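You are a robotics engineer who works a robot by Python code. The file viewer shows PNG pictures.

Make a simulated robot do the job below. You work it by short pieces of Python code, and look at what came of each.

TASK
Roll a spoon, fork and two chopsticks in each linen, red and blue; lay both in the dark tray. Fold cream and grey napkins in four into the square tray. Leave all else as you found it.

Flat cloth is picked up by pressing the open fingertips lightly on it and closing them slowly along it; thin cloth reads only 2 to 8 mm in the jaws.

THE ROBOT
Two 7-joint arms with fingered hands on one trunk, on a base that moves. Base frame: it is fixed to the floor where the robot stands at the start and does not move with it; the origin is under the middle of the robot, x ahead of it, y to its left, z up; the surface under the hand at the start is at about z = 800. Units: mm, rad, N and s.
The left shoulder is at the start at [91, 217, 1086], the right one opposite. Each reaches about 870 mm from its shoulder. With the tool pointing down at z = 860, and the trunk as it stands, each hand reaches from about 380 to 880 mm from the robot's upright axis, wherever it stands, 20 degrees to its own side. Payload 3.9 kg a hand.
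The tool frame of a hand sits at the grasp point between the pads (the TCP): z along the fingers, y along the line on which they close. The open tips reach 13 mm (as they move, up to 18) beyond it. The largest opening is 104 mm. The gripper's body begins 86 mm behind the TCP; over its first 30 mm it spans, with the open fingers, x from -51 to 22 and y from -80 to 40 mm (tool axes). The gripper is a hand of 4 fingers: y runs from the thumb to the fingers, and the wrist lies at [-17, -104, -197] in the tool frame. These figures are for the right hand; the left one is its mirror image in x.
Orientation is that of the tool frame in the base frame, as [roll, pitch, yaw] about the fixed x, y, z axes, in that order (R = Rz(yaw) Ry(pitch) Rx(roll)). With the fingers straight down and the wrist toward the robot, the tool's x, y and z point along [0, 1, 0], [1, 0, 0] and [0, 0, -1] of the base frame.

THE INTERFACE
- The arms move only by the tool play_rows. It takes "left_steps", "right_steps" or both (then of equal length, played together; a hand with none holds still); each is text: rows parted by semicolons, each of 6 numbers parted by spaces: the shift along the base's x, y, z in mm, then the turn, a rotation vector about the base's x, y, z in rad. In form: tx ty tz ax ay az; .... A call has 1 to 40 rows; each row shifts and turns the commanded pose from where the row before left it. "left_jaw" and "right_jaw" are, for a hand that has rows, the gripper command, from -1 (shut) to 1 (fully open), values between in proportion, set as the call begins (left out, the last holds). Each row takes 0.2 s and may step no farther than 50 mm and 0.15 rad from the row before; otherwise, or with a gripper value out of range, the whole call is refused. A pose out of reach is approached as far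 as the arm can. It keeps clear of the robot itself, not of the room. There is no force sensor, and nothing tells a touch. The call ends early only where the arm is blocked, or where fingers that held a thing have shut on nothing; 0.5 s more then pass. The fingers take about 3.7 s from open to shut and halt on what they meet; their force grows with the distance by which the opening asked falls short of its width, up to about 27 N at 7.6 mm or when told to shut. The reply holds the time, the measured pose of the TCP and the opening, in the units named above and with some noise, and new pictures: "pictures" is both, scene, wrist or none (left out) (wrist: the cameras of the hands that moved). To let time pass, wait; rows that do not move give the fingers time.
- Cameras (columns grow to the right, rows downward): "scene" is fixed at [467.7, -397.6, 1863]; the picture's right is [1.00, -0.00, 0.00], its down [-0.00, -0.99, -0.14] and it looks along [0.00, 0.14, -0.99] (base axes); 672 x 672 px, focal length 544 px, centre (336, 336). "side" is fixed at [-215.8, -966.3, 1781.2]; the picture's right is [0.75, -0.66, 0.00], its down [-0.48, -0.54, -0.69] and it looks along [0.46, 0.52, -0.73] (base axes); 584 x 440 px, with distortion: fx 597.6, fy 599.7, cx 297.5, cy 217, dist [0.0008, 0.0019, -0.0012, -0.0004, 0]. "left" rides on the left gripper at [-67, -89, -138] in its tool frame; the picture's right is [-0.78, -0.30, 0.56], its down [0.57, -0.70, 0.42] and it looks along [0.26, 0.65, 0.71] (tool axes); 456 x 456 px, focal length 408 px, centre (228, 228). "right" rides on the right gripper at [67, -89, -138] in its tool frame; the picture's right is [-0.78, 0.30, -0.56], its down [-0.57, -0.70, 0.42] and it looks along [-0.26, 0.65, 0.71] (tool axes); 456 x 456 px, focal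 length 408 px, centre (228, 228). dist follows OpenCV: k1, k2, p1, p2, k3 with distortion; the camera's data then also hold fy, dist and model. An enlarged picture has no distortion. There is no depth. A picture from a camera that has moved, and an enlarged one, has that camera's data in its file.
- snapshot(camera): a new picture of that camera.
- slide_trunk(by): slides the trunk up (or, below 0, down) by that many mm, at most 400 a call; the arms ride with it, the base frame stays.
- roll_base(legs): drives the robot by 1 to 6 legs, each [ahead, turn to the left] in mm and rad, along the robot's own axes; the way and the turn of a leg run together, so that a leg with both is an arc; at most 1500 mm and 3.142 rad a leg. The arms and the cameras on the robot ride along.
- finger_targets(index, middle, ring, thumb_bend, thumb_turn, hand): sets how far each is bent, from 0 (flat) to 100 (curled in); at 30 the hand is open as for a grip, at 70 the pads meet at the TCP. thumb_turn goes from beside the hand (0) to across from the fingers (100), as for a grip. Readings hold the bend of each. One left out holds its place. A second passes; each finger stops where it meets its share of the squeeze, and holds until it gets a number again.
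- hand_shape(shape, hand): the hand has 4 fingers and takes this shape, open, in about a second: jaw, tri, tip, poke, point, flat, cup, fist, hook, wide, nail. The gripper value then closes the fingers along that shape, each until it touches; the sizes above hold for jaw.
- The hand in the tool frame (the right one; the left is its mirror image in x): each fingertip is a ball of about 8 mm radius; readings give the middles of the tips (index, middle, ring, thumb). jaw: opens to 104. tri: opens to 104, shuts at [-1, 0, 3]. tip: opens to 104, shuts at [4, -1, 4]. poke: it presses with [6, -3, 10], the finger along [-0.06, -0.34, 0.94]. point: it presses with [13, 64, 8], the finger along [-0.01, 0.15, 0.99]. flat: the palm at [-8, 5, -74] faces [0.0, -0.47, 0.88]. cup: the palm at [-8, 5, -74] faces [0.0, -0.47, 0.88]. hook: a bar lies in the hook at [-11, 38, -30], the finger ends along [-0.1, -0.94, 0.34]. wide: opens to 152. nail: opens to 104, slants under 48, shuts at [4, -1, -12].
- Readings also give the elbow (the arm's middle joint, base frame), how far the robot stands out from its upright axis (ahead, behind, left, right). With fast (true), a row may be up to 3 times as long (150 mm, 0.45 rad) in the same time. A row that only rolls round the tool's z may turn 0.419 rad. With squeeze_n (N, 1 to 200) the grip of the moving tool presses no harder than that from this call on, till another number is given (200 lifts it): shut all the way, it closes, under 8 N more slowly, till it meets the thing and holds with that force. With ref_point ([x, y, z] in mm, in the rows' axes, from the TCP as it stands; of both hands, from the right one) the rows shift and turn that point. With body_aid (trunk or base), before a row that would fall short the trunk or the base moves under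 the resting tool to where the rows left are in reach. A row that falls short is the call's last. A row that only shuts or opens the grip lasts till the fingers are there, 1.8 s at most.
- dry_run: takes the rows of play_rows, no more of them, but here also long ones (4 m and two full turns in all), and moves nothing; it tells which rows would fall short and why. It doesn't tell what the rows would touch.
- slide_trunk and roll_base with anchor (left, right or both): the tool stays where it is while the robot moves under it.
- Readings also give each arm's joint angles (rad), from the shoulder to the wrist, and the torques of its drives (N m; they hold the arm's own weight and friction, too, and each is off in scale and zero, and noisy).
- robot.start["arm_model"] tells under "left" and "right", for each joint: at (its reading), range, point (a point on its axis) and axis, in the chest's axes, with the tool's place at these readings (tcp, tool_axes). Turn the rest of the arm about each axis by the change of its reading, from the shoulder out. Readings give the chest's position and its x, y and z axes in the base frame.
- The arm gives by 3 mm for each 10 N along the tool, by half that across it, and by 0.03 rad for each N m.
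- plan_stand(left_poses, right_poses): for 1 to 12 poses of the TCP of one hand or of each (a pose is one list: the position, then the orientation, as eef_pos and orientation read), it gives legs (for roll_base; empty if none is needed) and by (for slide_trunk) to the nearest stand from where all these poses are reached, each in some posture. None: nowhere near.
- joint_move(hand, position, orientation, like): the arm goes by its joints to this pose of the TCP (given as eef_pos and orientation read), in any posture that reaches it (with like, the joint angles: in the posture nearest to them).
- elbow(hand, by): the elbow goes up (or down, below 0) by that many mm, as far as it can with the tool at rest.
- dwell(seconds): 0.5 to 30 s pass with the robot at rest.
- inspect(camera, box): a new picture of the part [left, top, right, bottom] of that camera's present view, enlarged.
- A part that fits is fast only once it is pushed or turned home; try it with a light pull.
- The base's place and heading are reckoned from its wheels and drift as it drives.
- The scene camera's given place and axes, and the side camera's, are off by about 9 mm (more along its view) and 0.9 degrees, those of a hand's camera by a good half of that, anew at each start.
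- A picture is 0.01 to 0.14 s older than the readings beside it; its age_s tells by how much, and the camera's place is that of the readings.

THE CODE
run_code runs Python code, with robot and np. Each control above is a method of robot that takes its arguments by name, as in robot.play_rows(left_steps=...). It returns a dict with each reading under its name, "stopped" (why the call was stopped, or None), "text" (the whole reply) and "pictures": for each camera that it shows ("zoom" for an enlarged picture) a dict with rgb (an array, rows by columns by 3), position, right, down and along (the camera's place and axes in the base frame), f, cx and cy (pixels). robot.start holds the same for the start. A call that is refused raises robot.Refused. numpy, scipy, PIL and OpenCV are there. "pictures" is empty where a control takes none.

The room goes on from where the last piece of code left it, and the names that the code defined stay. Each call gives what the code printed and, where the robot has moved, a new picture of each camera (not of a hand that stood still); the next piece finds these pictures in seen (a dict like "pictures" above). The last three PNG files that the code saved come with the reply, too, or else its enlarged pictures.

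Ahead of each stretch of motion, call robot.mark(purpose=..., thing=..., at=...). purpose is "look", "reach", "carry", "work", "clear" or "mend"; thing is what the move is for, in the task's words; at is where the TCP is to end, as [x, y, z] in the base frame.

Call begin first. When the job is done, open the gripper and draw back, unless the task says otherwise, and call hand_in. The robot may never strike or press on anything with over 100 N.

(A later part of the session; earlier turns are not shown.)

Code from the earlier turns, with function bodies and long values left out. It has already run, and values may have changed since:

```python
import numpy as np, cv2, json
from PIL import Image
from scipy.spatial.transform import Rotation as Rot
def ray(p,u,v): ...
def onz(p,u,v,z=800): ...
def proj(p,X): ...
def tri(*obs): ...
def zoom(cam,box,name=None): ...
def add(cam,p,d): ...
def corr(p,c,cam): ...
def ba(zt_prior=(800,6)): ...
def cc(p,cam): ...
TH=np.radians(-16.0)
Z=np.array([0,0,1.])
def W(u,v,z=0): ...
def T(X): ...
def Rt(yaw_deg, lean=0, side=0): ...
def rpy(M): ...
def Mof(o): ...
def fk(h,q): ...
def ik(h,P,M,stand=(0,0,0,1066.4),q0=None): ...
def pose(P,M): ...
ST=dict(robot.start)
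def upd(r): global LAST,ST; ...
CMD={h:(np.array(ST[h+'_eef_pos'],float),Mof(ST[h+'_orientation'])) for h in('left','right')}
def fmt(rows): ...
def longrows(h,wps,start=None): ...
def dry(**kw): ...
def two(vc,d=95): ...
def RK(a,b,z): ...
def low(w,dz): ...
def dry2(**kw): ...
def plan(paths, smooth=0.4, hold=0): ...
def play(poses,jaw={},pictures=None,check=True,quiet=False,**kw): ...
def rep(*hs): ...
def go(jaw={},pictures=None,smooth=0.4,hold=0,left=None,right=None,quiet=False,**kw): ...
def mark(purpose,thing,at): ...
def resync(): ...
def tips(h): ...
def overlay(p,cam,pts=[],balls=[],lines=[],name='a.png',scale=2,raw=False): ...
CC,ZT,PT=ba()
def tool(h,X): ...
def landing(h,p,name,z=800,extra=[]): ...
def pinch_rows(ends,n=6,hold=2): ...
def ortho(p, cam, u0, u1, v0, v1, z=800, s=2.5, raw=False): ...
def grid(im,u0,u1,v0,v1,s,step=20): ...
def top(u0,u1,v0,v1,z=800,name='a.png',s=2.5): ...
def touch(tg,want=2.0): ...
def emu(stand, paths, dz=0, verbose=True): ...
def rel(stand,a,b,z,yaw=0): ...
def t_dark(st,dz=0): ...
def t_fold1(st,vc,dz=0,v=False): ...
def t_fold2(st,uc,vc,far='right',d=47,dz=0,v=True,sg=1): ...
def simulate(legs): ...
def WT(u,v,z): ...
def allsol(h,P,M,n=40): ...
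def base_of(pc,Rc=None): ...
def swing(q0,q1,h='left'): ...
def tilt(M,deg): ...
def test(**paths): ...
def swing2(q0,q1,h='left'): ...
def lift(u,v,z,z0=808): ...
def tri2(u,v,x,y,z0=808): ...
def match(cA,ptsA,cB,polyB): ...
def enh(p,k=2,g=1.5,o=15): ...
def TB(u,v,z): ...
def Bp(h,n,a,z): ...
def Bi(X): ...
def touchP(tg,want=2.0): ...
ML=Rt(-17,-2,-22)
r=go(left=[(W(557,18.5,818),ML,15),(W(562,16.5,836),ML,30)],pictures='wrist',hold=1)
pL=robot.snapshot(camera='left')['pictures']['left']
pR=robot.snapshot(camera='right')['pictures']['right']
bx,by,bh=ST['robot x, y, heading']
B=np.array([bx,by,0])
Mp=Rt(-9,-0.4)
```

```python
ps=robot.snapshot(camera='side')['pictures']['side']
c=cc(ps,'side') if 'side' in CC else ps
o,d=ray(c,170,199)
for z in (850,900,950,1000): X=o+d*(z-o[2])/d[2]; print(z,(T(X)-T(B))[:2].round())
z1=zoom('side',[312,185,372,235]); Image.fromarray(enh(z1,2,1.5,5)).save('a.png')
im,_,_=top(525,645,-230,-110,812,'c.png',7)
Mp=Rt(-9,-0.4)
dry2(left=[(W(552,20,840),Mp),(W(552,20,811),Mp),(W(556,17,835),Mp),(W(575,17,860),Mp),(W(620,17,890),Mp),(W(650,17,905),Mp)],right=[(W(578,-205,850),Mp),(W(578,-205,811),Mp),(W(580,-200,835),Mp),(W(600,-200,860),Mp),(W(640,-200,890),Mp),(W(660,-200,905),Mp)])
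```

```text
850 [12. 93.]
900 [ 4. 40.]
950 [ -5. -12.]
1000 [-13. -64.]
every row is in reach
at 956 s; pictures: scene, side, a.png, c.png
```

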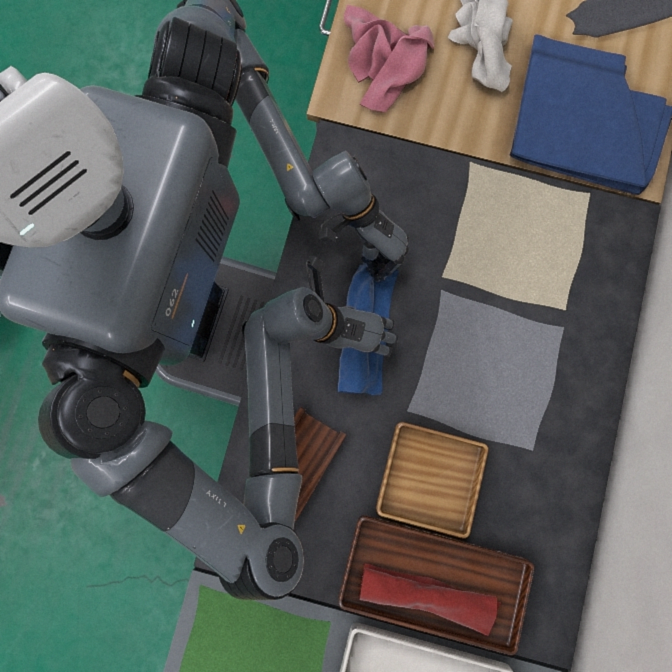

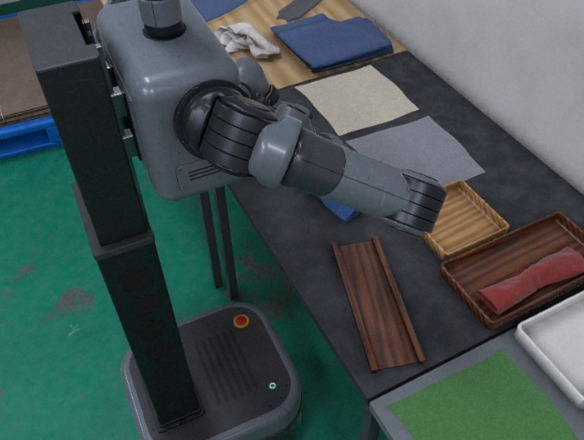

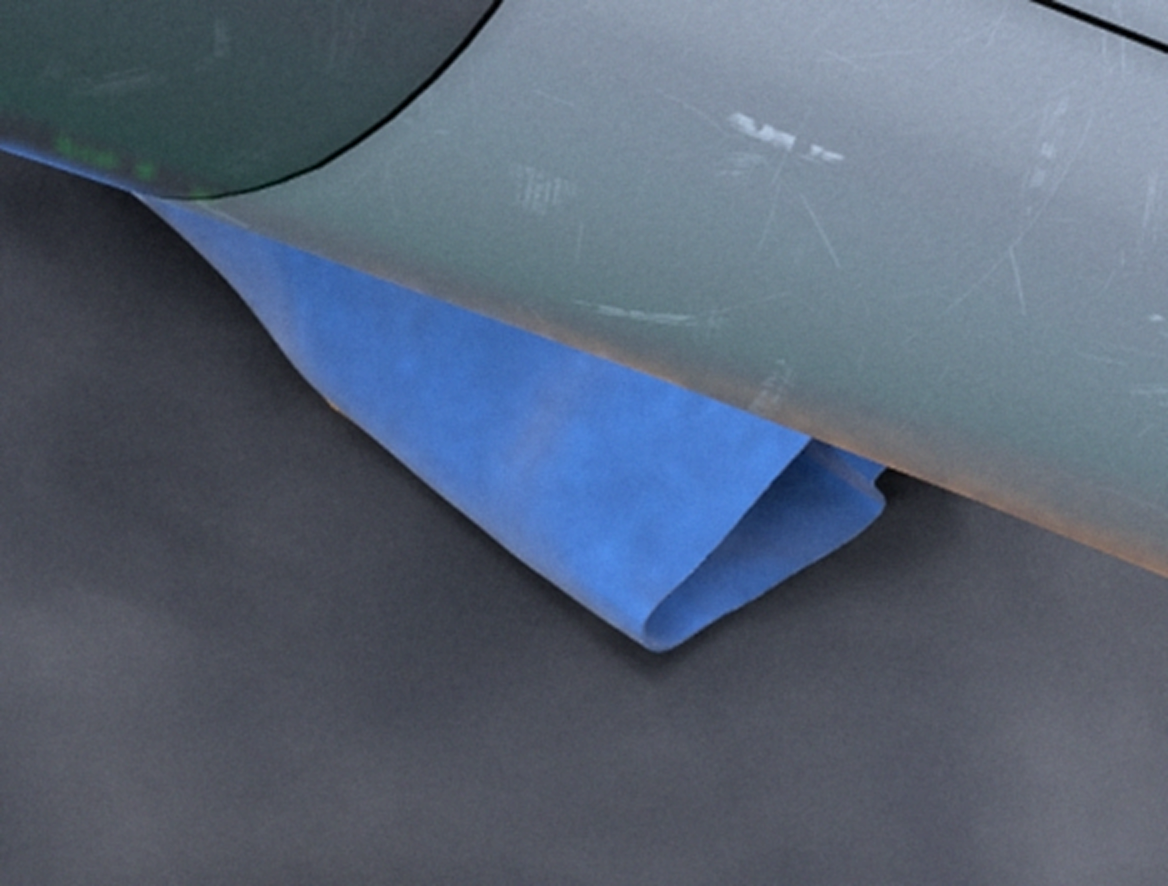

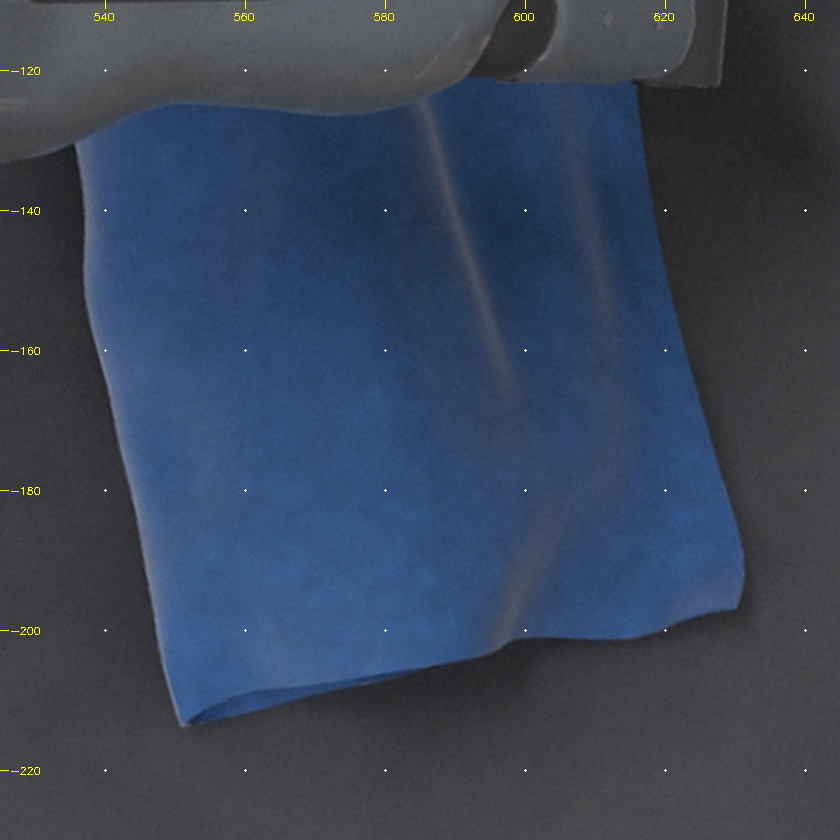

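```python
MpL=Rt(-9,-0.4); MpR=Rt(-5,-0.4)
mark('mend','blue linen roll',W(546,18,838))
ok=test(left=[(W(552,18,842),Rt(-13,-1,-12),80),(W(546,18,838),MpL,80),(W(546,18,811),MpL,80)],right=[(W(570,-160,852),Rt(-10,0,3),150),(W(575,-204,840),MpR,100),(W(575,-204,811),MpR,80)])
if ok:
    upd(robot.hand_shape(shape='tri',hand='left')); upd(robot.hand_shape(shape='tri',hand='right'))
    r=go(left=[(W(552,18,842),Rt(-13,-1,-12),80),(W(546,18,838),MpL,80)],right=[(W(570,-160,852),Rt(-10,0,3),150),(W(575,-204,840),MpR,100)],jaw={'left':56,'right':58},pictures='wrist',hold=1)
    landing('left',r['pictures']['left'],'a.png',803); landing('right',r['pictures']['right'],'b.png',803)
    im,_,_=top(490,670,-230,70,810,'c.png',3)
```

```text
9 every row is in reach
t=960.8 left uvz [545.7  17.8 838.3] err [-0.3 -0.2  0.3] rot [ 0.1 -0.   0. ] w 56.0 bend [49.0, 49.0, 95.0, 48.0, 100.0]
    tips [[-10.6, 34.9, 4.6], [11.6, 36.4, 3.8], [29.5, -6.9, -54.9], [0.0, -35.3, 2.9]] q [-0.32, 0.65, -0.86, 2.44, -0.41, -1.42, 1.09] tau [2.32, 0.71, 2.59, 8.17, -1.45, 0.37, 0.05]
t=960.8 right uvz [ 574.5 -204.8  839.8] err [-0.5 -0.8 -0.2] rot [ 0.3 -0.   0.1] w 58.8 bend [47.0, 47.0, 95.0, 48.0, 100.0]
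    tips [[9.5, 37.3, 4.5], [-10.8, 36.3, 4.0], [-30.1, -8.0, -54.2], [-0.2, -38.0, 3.1]] q [1.04, 1.15, -1.92, 2.44, 0.0, -1.18, 1.83] tau [9.89, 3.58, 5.43, 4.17, -1.2, -0.28, 0.13]
left tips uvz [[581.6319433099084, 11.562038303696301, 833.4488276952221], [580.4143695438904, 33.77804913069964, 834.283319791515], [510.67600294441377, 13.504934881323544, 835.6327873416043]]
right tips uvz [[609.2479625533728, -188.26733736729645, 835.1390241420049], [612.1725275067134, -208.38259625376608, 835.5431030501366], [537.2280483535018, -212.27004384397443, 836.9116043059631]]
at 961 s; pictures: scene, right, left, side, a.png, b.png, c.png
```

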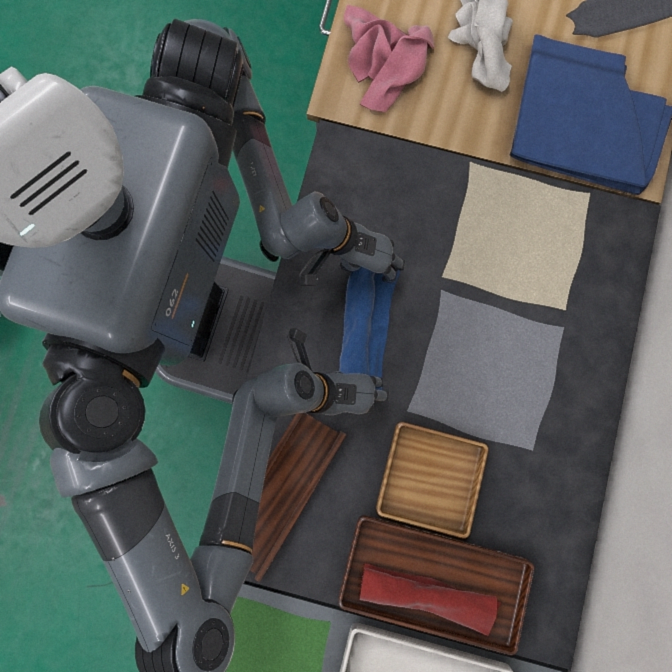

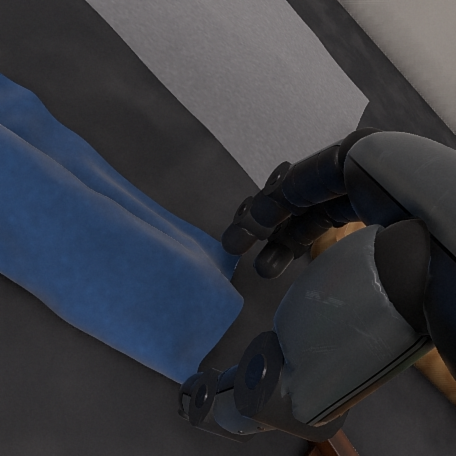

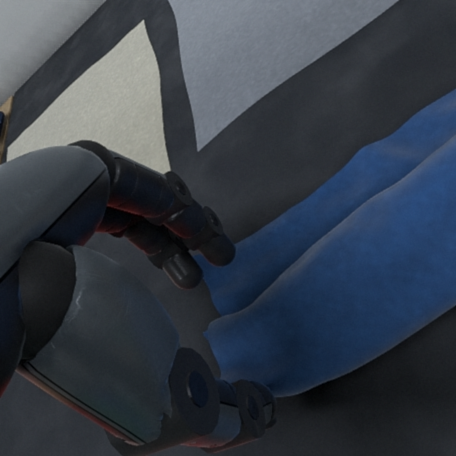

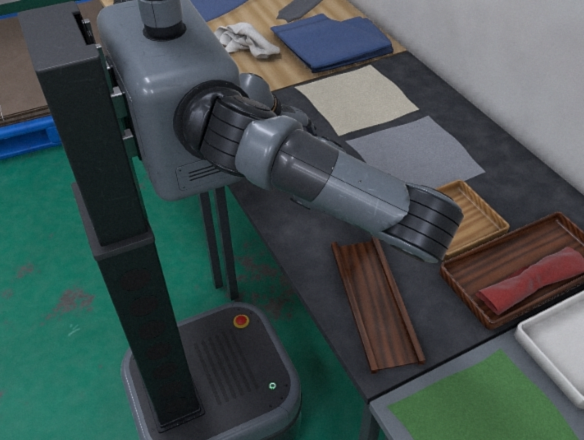

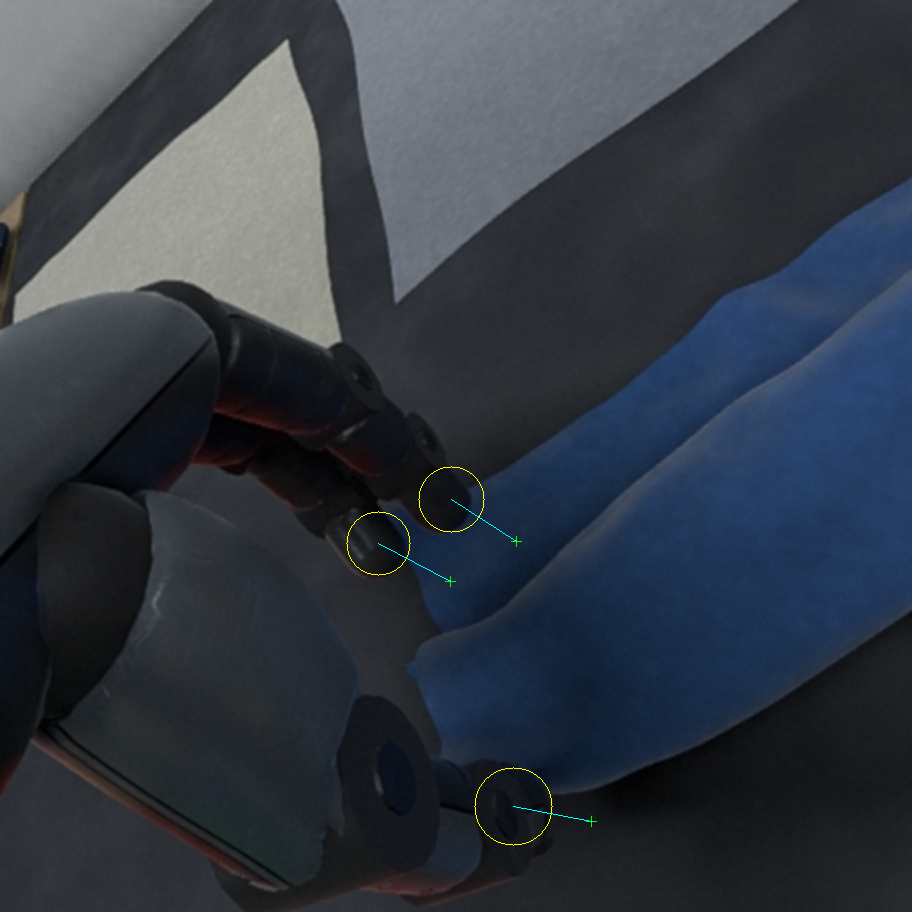

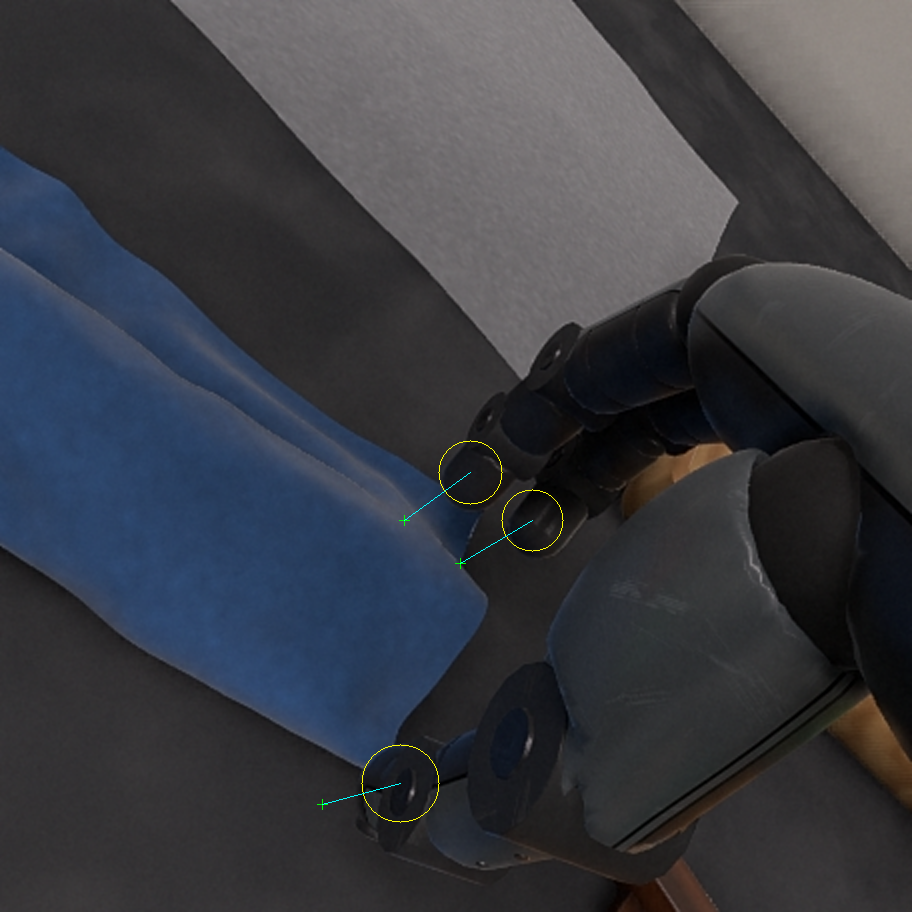

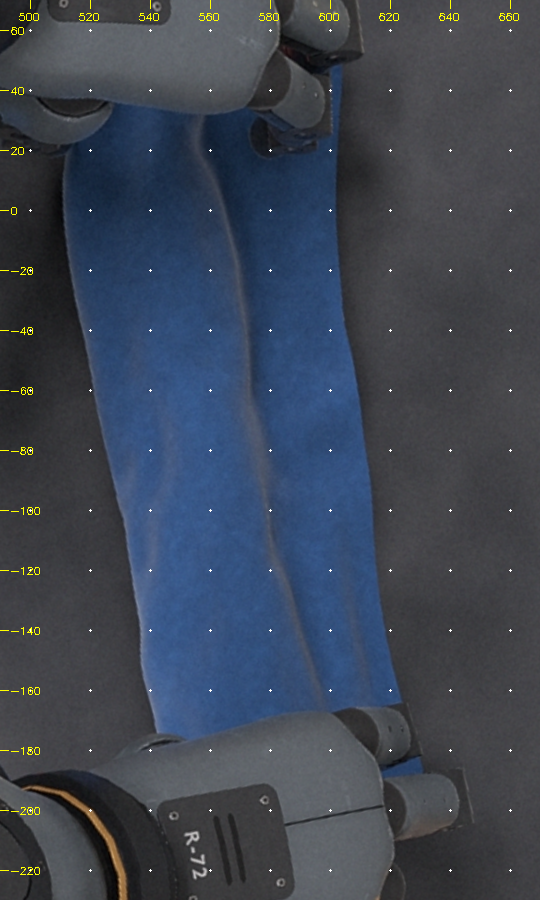

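```python
mark('reach','blue linen roll',W(538,17.5,811))
r=go(left=[(W(538.5,17.5,828),MpL,50)],right=[(W(577,-204,828),MpR,50)],jaw={'left':58,'right':64},quiet=True)
touch({'left':(538.5,17.5,812,MpL),'right':(577,-204,811,MpR)},want=1.8)
rep('left','right')
pL=robot.snapshot(camera='left')['pictures']['left']; Image.fromarray(enh(pL,2,1.6,5)).save('a.png')
pR=robot.snapshot(camera='right')['pictures']['right']; Image.fromarray(enh(pR,2,1.6,5)).save('b.png')
```

```text
give {'left': 2.7, 'right': 1.0} {'left': 812.0, 'right': 811.0}
give {'left': 2.8, 'right': 1.8} {'left': 812.0, 'right': 809.7}
t=963.6 left uvz [538.8  17.  814.8] err [ 0.3 -0.5  2.8] rot [ 0.1 -0.4  0. ] w 58.0 bend [48.0, 48.0, 95.0, 47.0, 99.0]
    tips [[-9.8, 37.2, 4.0], [10.7, 36.5, 3.9], [29.5, -6.9, -54.9], [-0.1, -38.2, 3.8]] q [-0.35, 0.67, -0.88, 2.38, -0.45, -1.34, 1.15] tau [0.4, 2.19, 1.06, 5.28, -0.68, -0.16, 0.02]
t=963.6 right uvz [ 576.3 -204.3  811.5] err [-0.7 -0.3  1.8] rot [ 0.2 -0.3  0.2] w 64.0 bend [45.0, 46.0, 95.0, 46.0, 100.0]
    tips [[10.1, 39.6, 3.8], [-10.7, 40.0, 4.4], [-30.1, -8.0, -54.2], [0.4, -40.3, 2.5]] q [0.99, 1.1, -1.93, 2.35, -0.06, -1.15, 1.86] tau [8.37, 3.44, 4.42, 3.44, -0.64, -0.07, 0.11]
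at 964 s; pictures: scene, right, left, side, a.png, b.png
```

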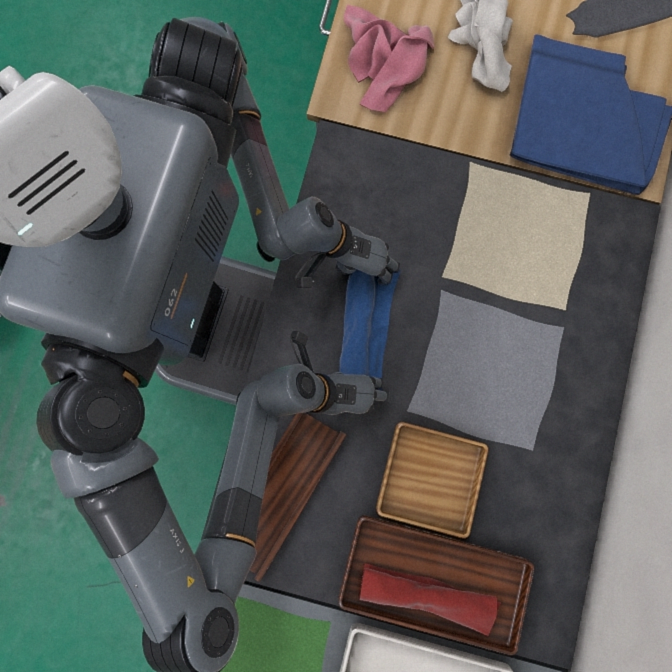

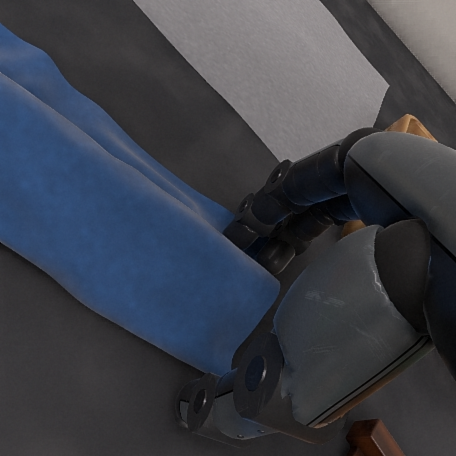

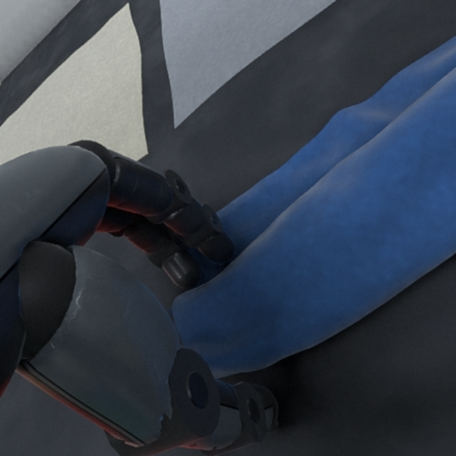

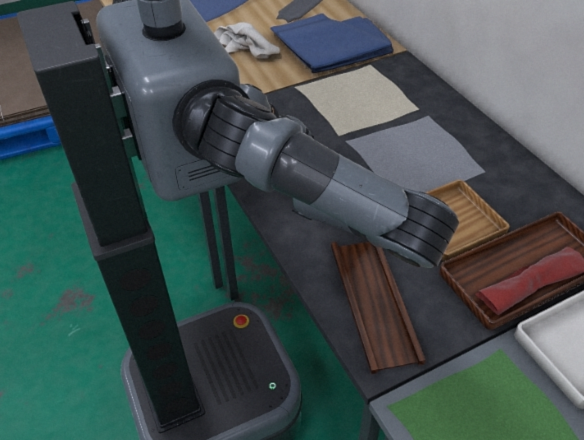

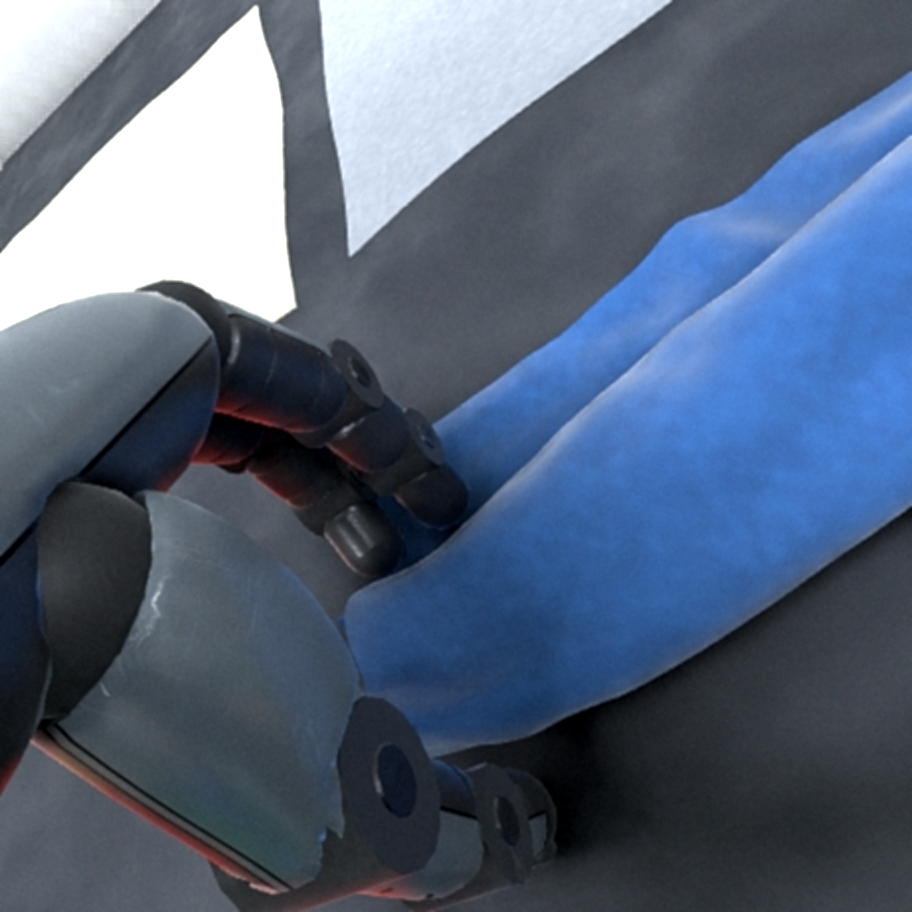

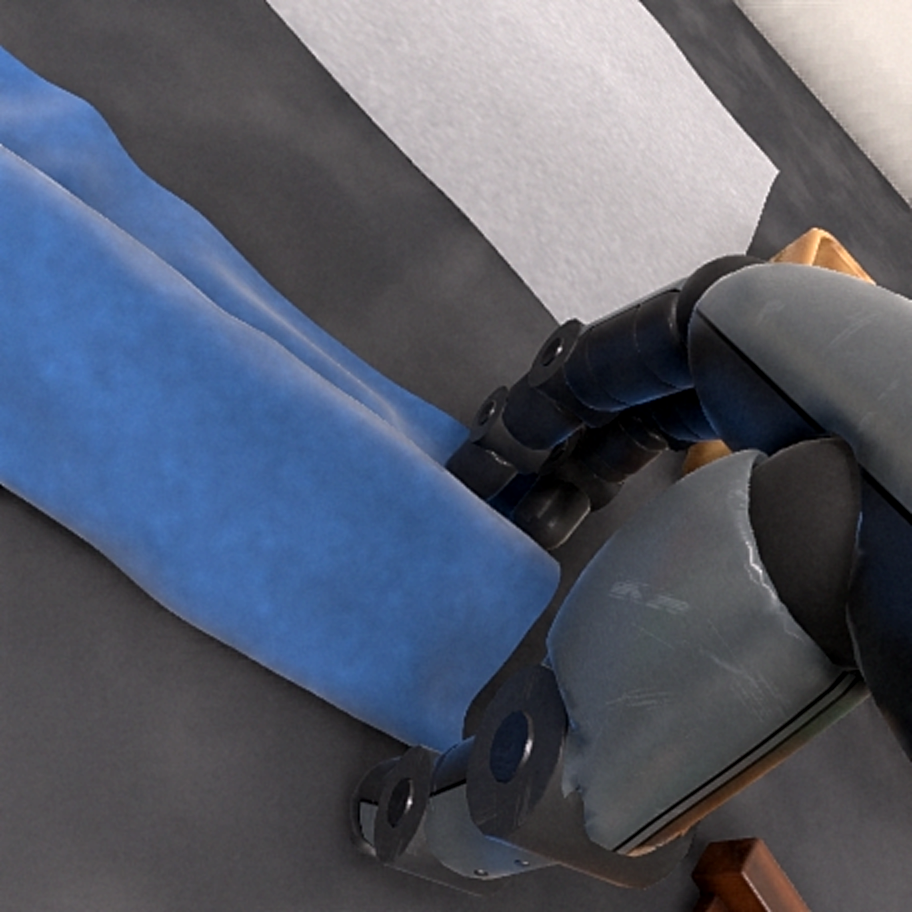

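```python
NA=Rt(-7)[:,0]   # along the roll, toward its left end
r=play(pinch_rows({'left':-1.5*NA,'right':2.0*NA},n=7,hold=5),jaw={'left':0,'right':0},squeeze_n=14,pictures='wrist',check=False)
Image.fromarray(enh(r['pictures']['left'],2,1.6,5)).save('a.png'); Image.fromarray(enh(r['pictures']['right'],2,1.6,5)).save('b.png')
im,_,_=top(490,670,-230,70,815,'c.png',3)
```

```text
t=969.1 left uvz [537.9  15.6 815.5] err [-0.8 -0.4  3.5] rot [-0.  0.  0.] w 0.0 bend [71.0, 71.0, 100.0, 69.0, 100.0]
    tips [[-6.8, 2.3, 3.6], [11.0, 1.8, 4.5], [30.8, -3.9, -65.2], [1.5, -15.1, 4.2]] q [-0.35, 0.67, -0.88, 2.38, -0.44, -1.35, 1.15] tau [1.62, 1.39, 1.44, 5.75, -0.95, 0.06, -0.06]
t=969.1 right uvz [ 575.3 -202.5  812.2] err [-1.4 -0.4  2.5] rot [ 0.3 -0.   0.2] w 0.0 bend [69.0, 73.0, 100.0, 70.0, 100.0]
    tips [[6.5, 4.7, 3.9], [-11.1, -4.3, 0.4], [-30.8, -5.3, -64.5], [-1.1, -10.4, 4.7]] q [0.99, 1.1, -1.93, 2.35, -0.05, -1.15, 1.86] tau [8.91, 3.77, 4.14, 3.49, -0.76, -0.18, 0.07]
at 970 s; pictures: scene, right, left, side, a.png, b.png, c.png
```

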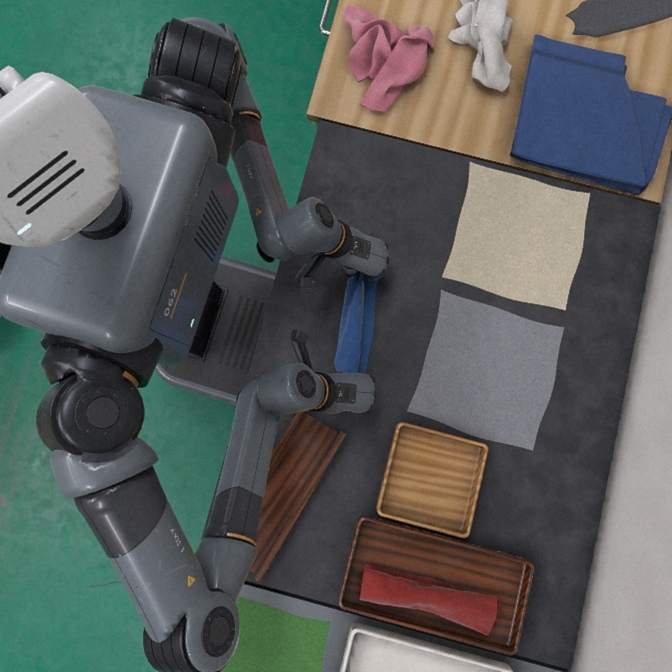

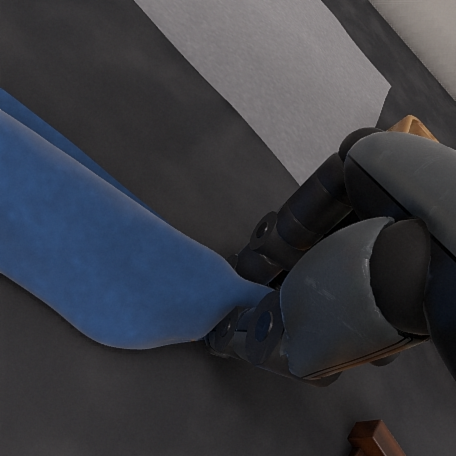

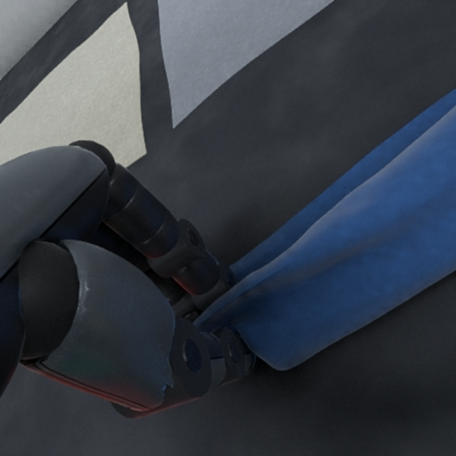

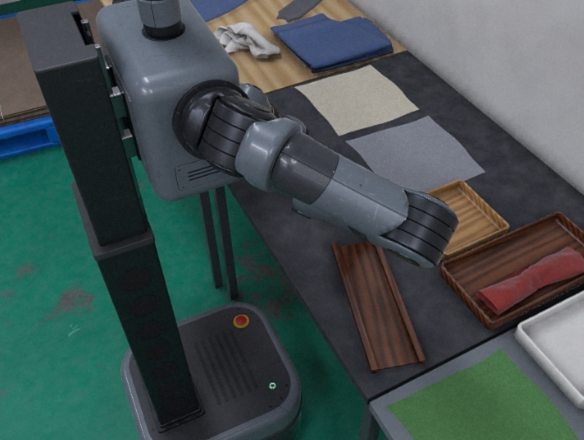

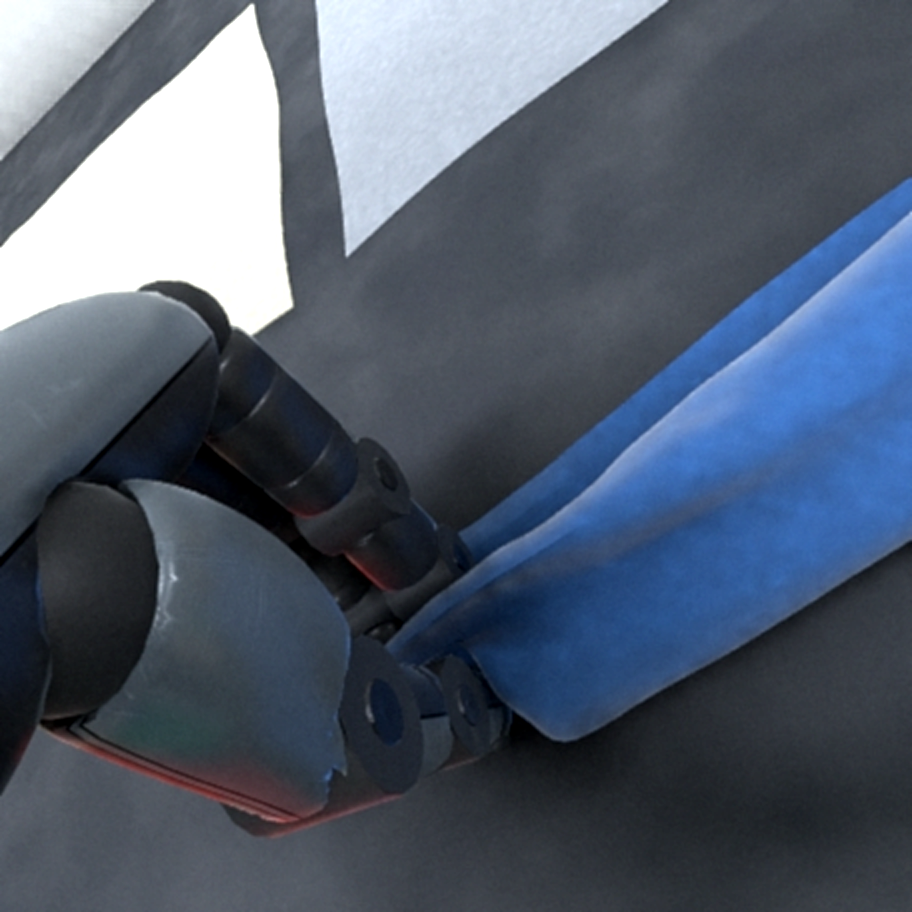

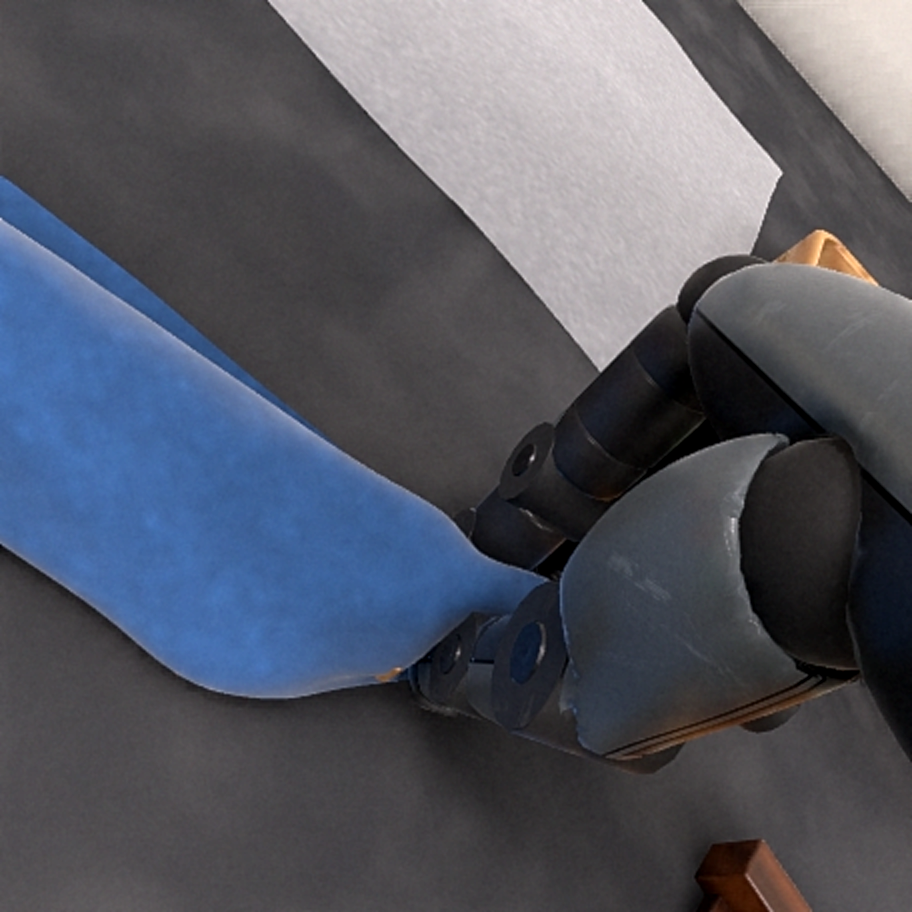

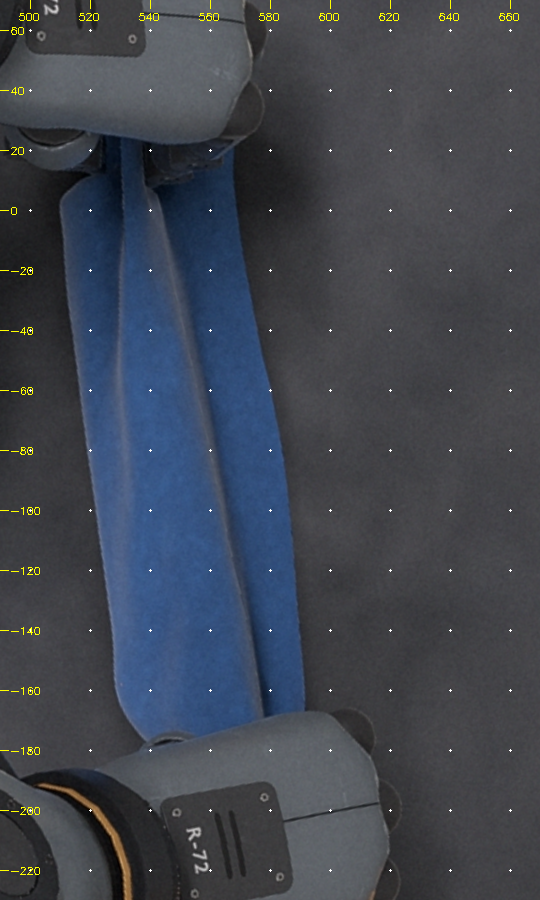

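```python
z=zoom('right',[160,290,250,380]); Image.fromarray(enh(z,2,1.6,5)).save('a.png')
z=zoom('left',[185,270,315,400]); Image.fromarray(enh(z,2,1.9,5)).save('b.png')
cR=cc(r['pictures']['right'],'right')
for zz in (803,808,813): print(T(onz(cR,390/2,673/2,zz)))
print(T(tips('right')),T(tips('left')))
```

```text
[ 557.  -198.3  803. ]
[ 554.2 -196.8  808. ]
[ 551.4 -195.3  813. ]
[[ 578.6 -195.2  808.3]
 [ 573.2 -214.2  811.8]
 [ 576.5 -234.   876.6]
 [ 565.3 -205.6  807.6]] [[541.    9.1 811.9]
 [538.4  26.7 811. ]
 [530.8  45.7 880.7]
 [522.7  15.2 811.4]]
at 975 s; pictures: a.png, b.png
```

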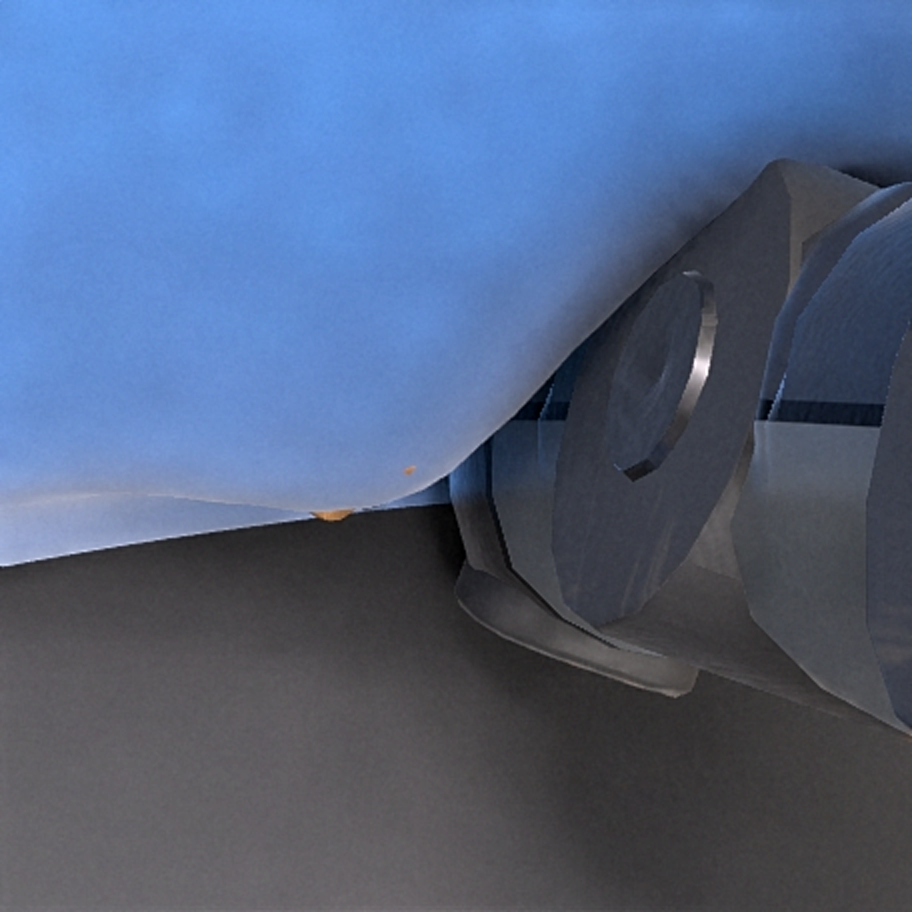

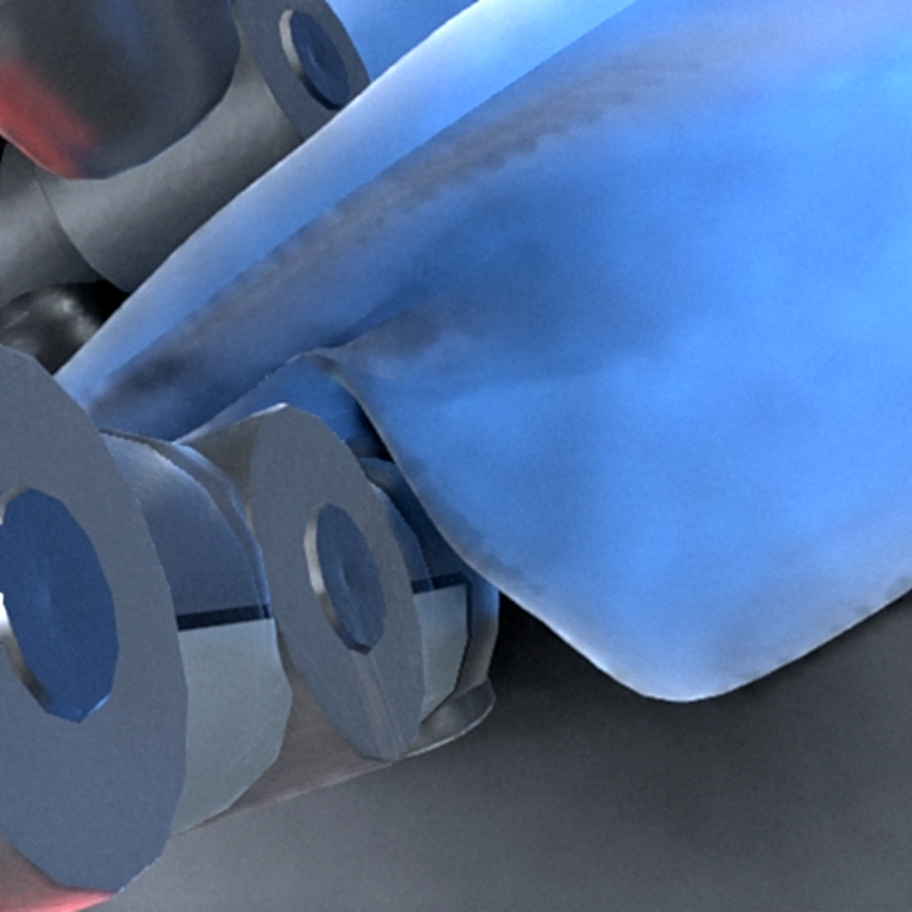

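```python
PL0,PR0=CMD['left'][0].copy(),CMD['right'][0].copy()
mark('carry','blue linen roll',PR0+Z*32)
r=go(left=[(PL0-1.5*NA+Z*9+W(2,0),MpL,20),(PL0-4*NA+Z*30+W(8,0),MpL,30)],right=[(PR0+1.5*NA+Z*10,MpR,20),(PR0+4*NA+Z*32+W(3,0),MpR,30)],pictures='wrist',hold=1)
Image.fromarray(enh(r['pictures']['left'],2,1.6,5)).save('a.png'); Image.fromarray(enh(r['pictures']['right'],2,1.6,5)).save('b.png')
im,_,_=top(490,670,-230,70,835,'c.png',3)
```

```text
t=977.9 left uvz [547.1  12.4 841.4] err [-0.3  0.3 -0.6] rot [ 0.1  0.  -0.1] w 0.0 bend [70.0, 71.0, 100.0, 69.0, 100.0]
    tips [[-6.8, 2.3, 3.6], [11.1, 1.0, 4.5], [30.8, -3.9, -65.2], [1.5, -15.1, 4.2]] q [-0.3, 0.64, -0.87, 2.43, -0.41, -1.44, 1.09] tau [3.18, -0.4, 1.68, 8.15, -1.41, 0.67, 0.17]
t=977.9 right uvz [ 578.2 -199.2  841.8] err [-0.8 -1.2  0.1] rot [ 0.2 -0.   0.1] w 0.0 bend [68.0, 74.0, 100.0, 70.0, 100.0]
    tips [[6.5, 4.7, 3.9], [-11.1, -4.3, 0.4], [-30.8, -5.3, -64.5], [-1.1, -10.4, 4.7]] q [1.05, 1.13, -1.91, 2.44, 0.03, -1.19, 1.83] tau [9.63, 2.77, 5.73, 4.51, -1.39, 0.15, 0.23]
at 979 s; pictures: scene, right, left, side, a.png, b.png, c.png
```

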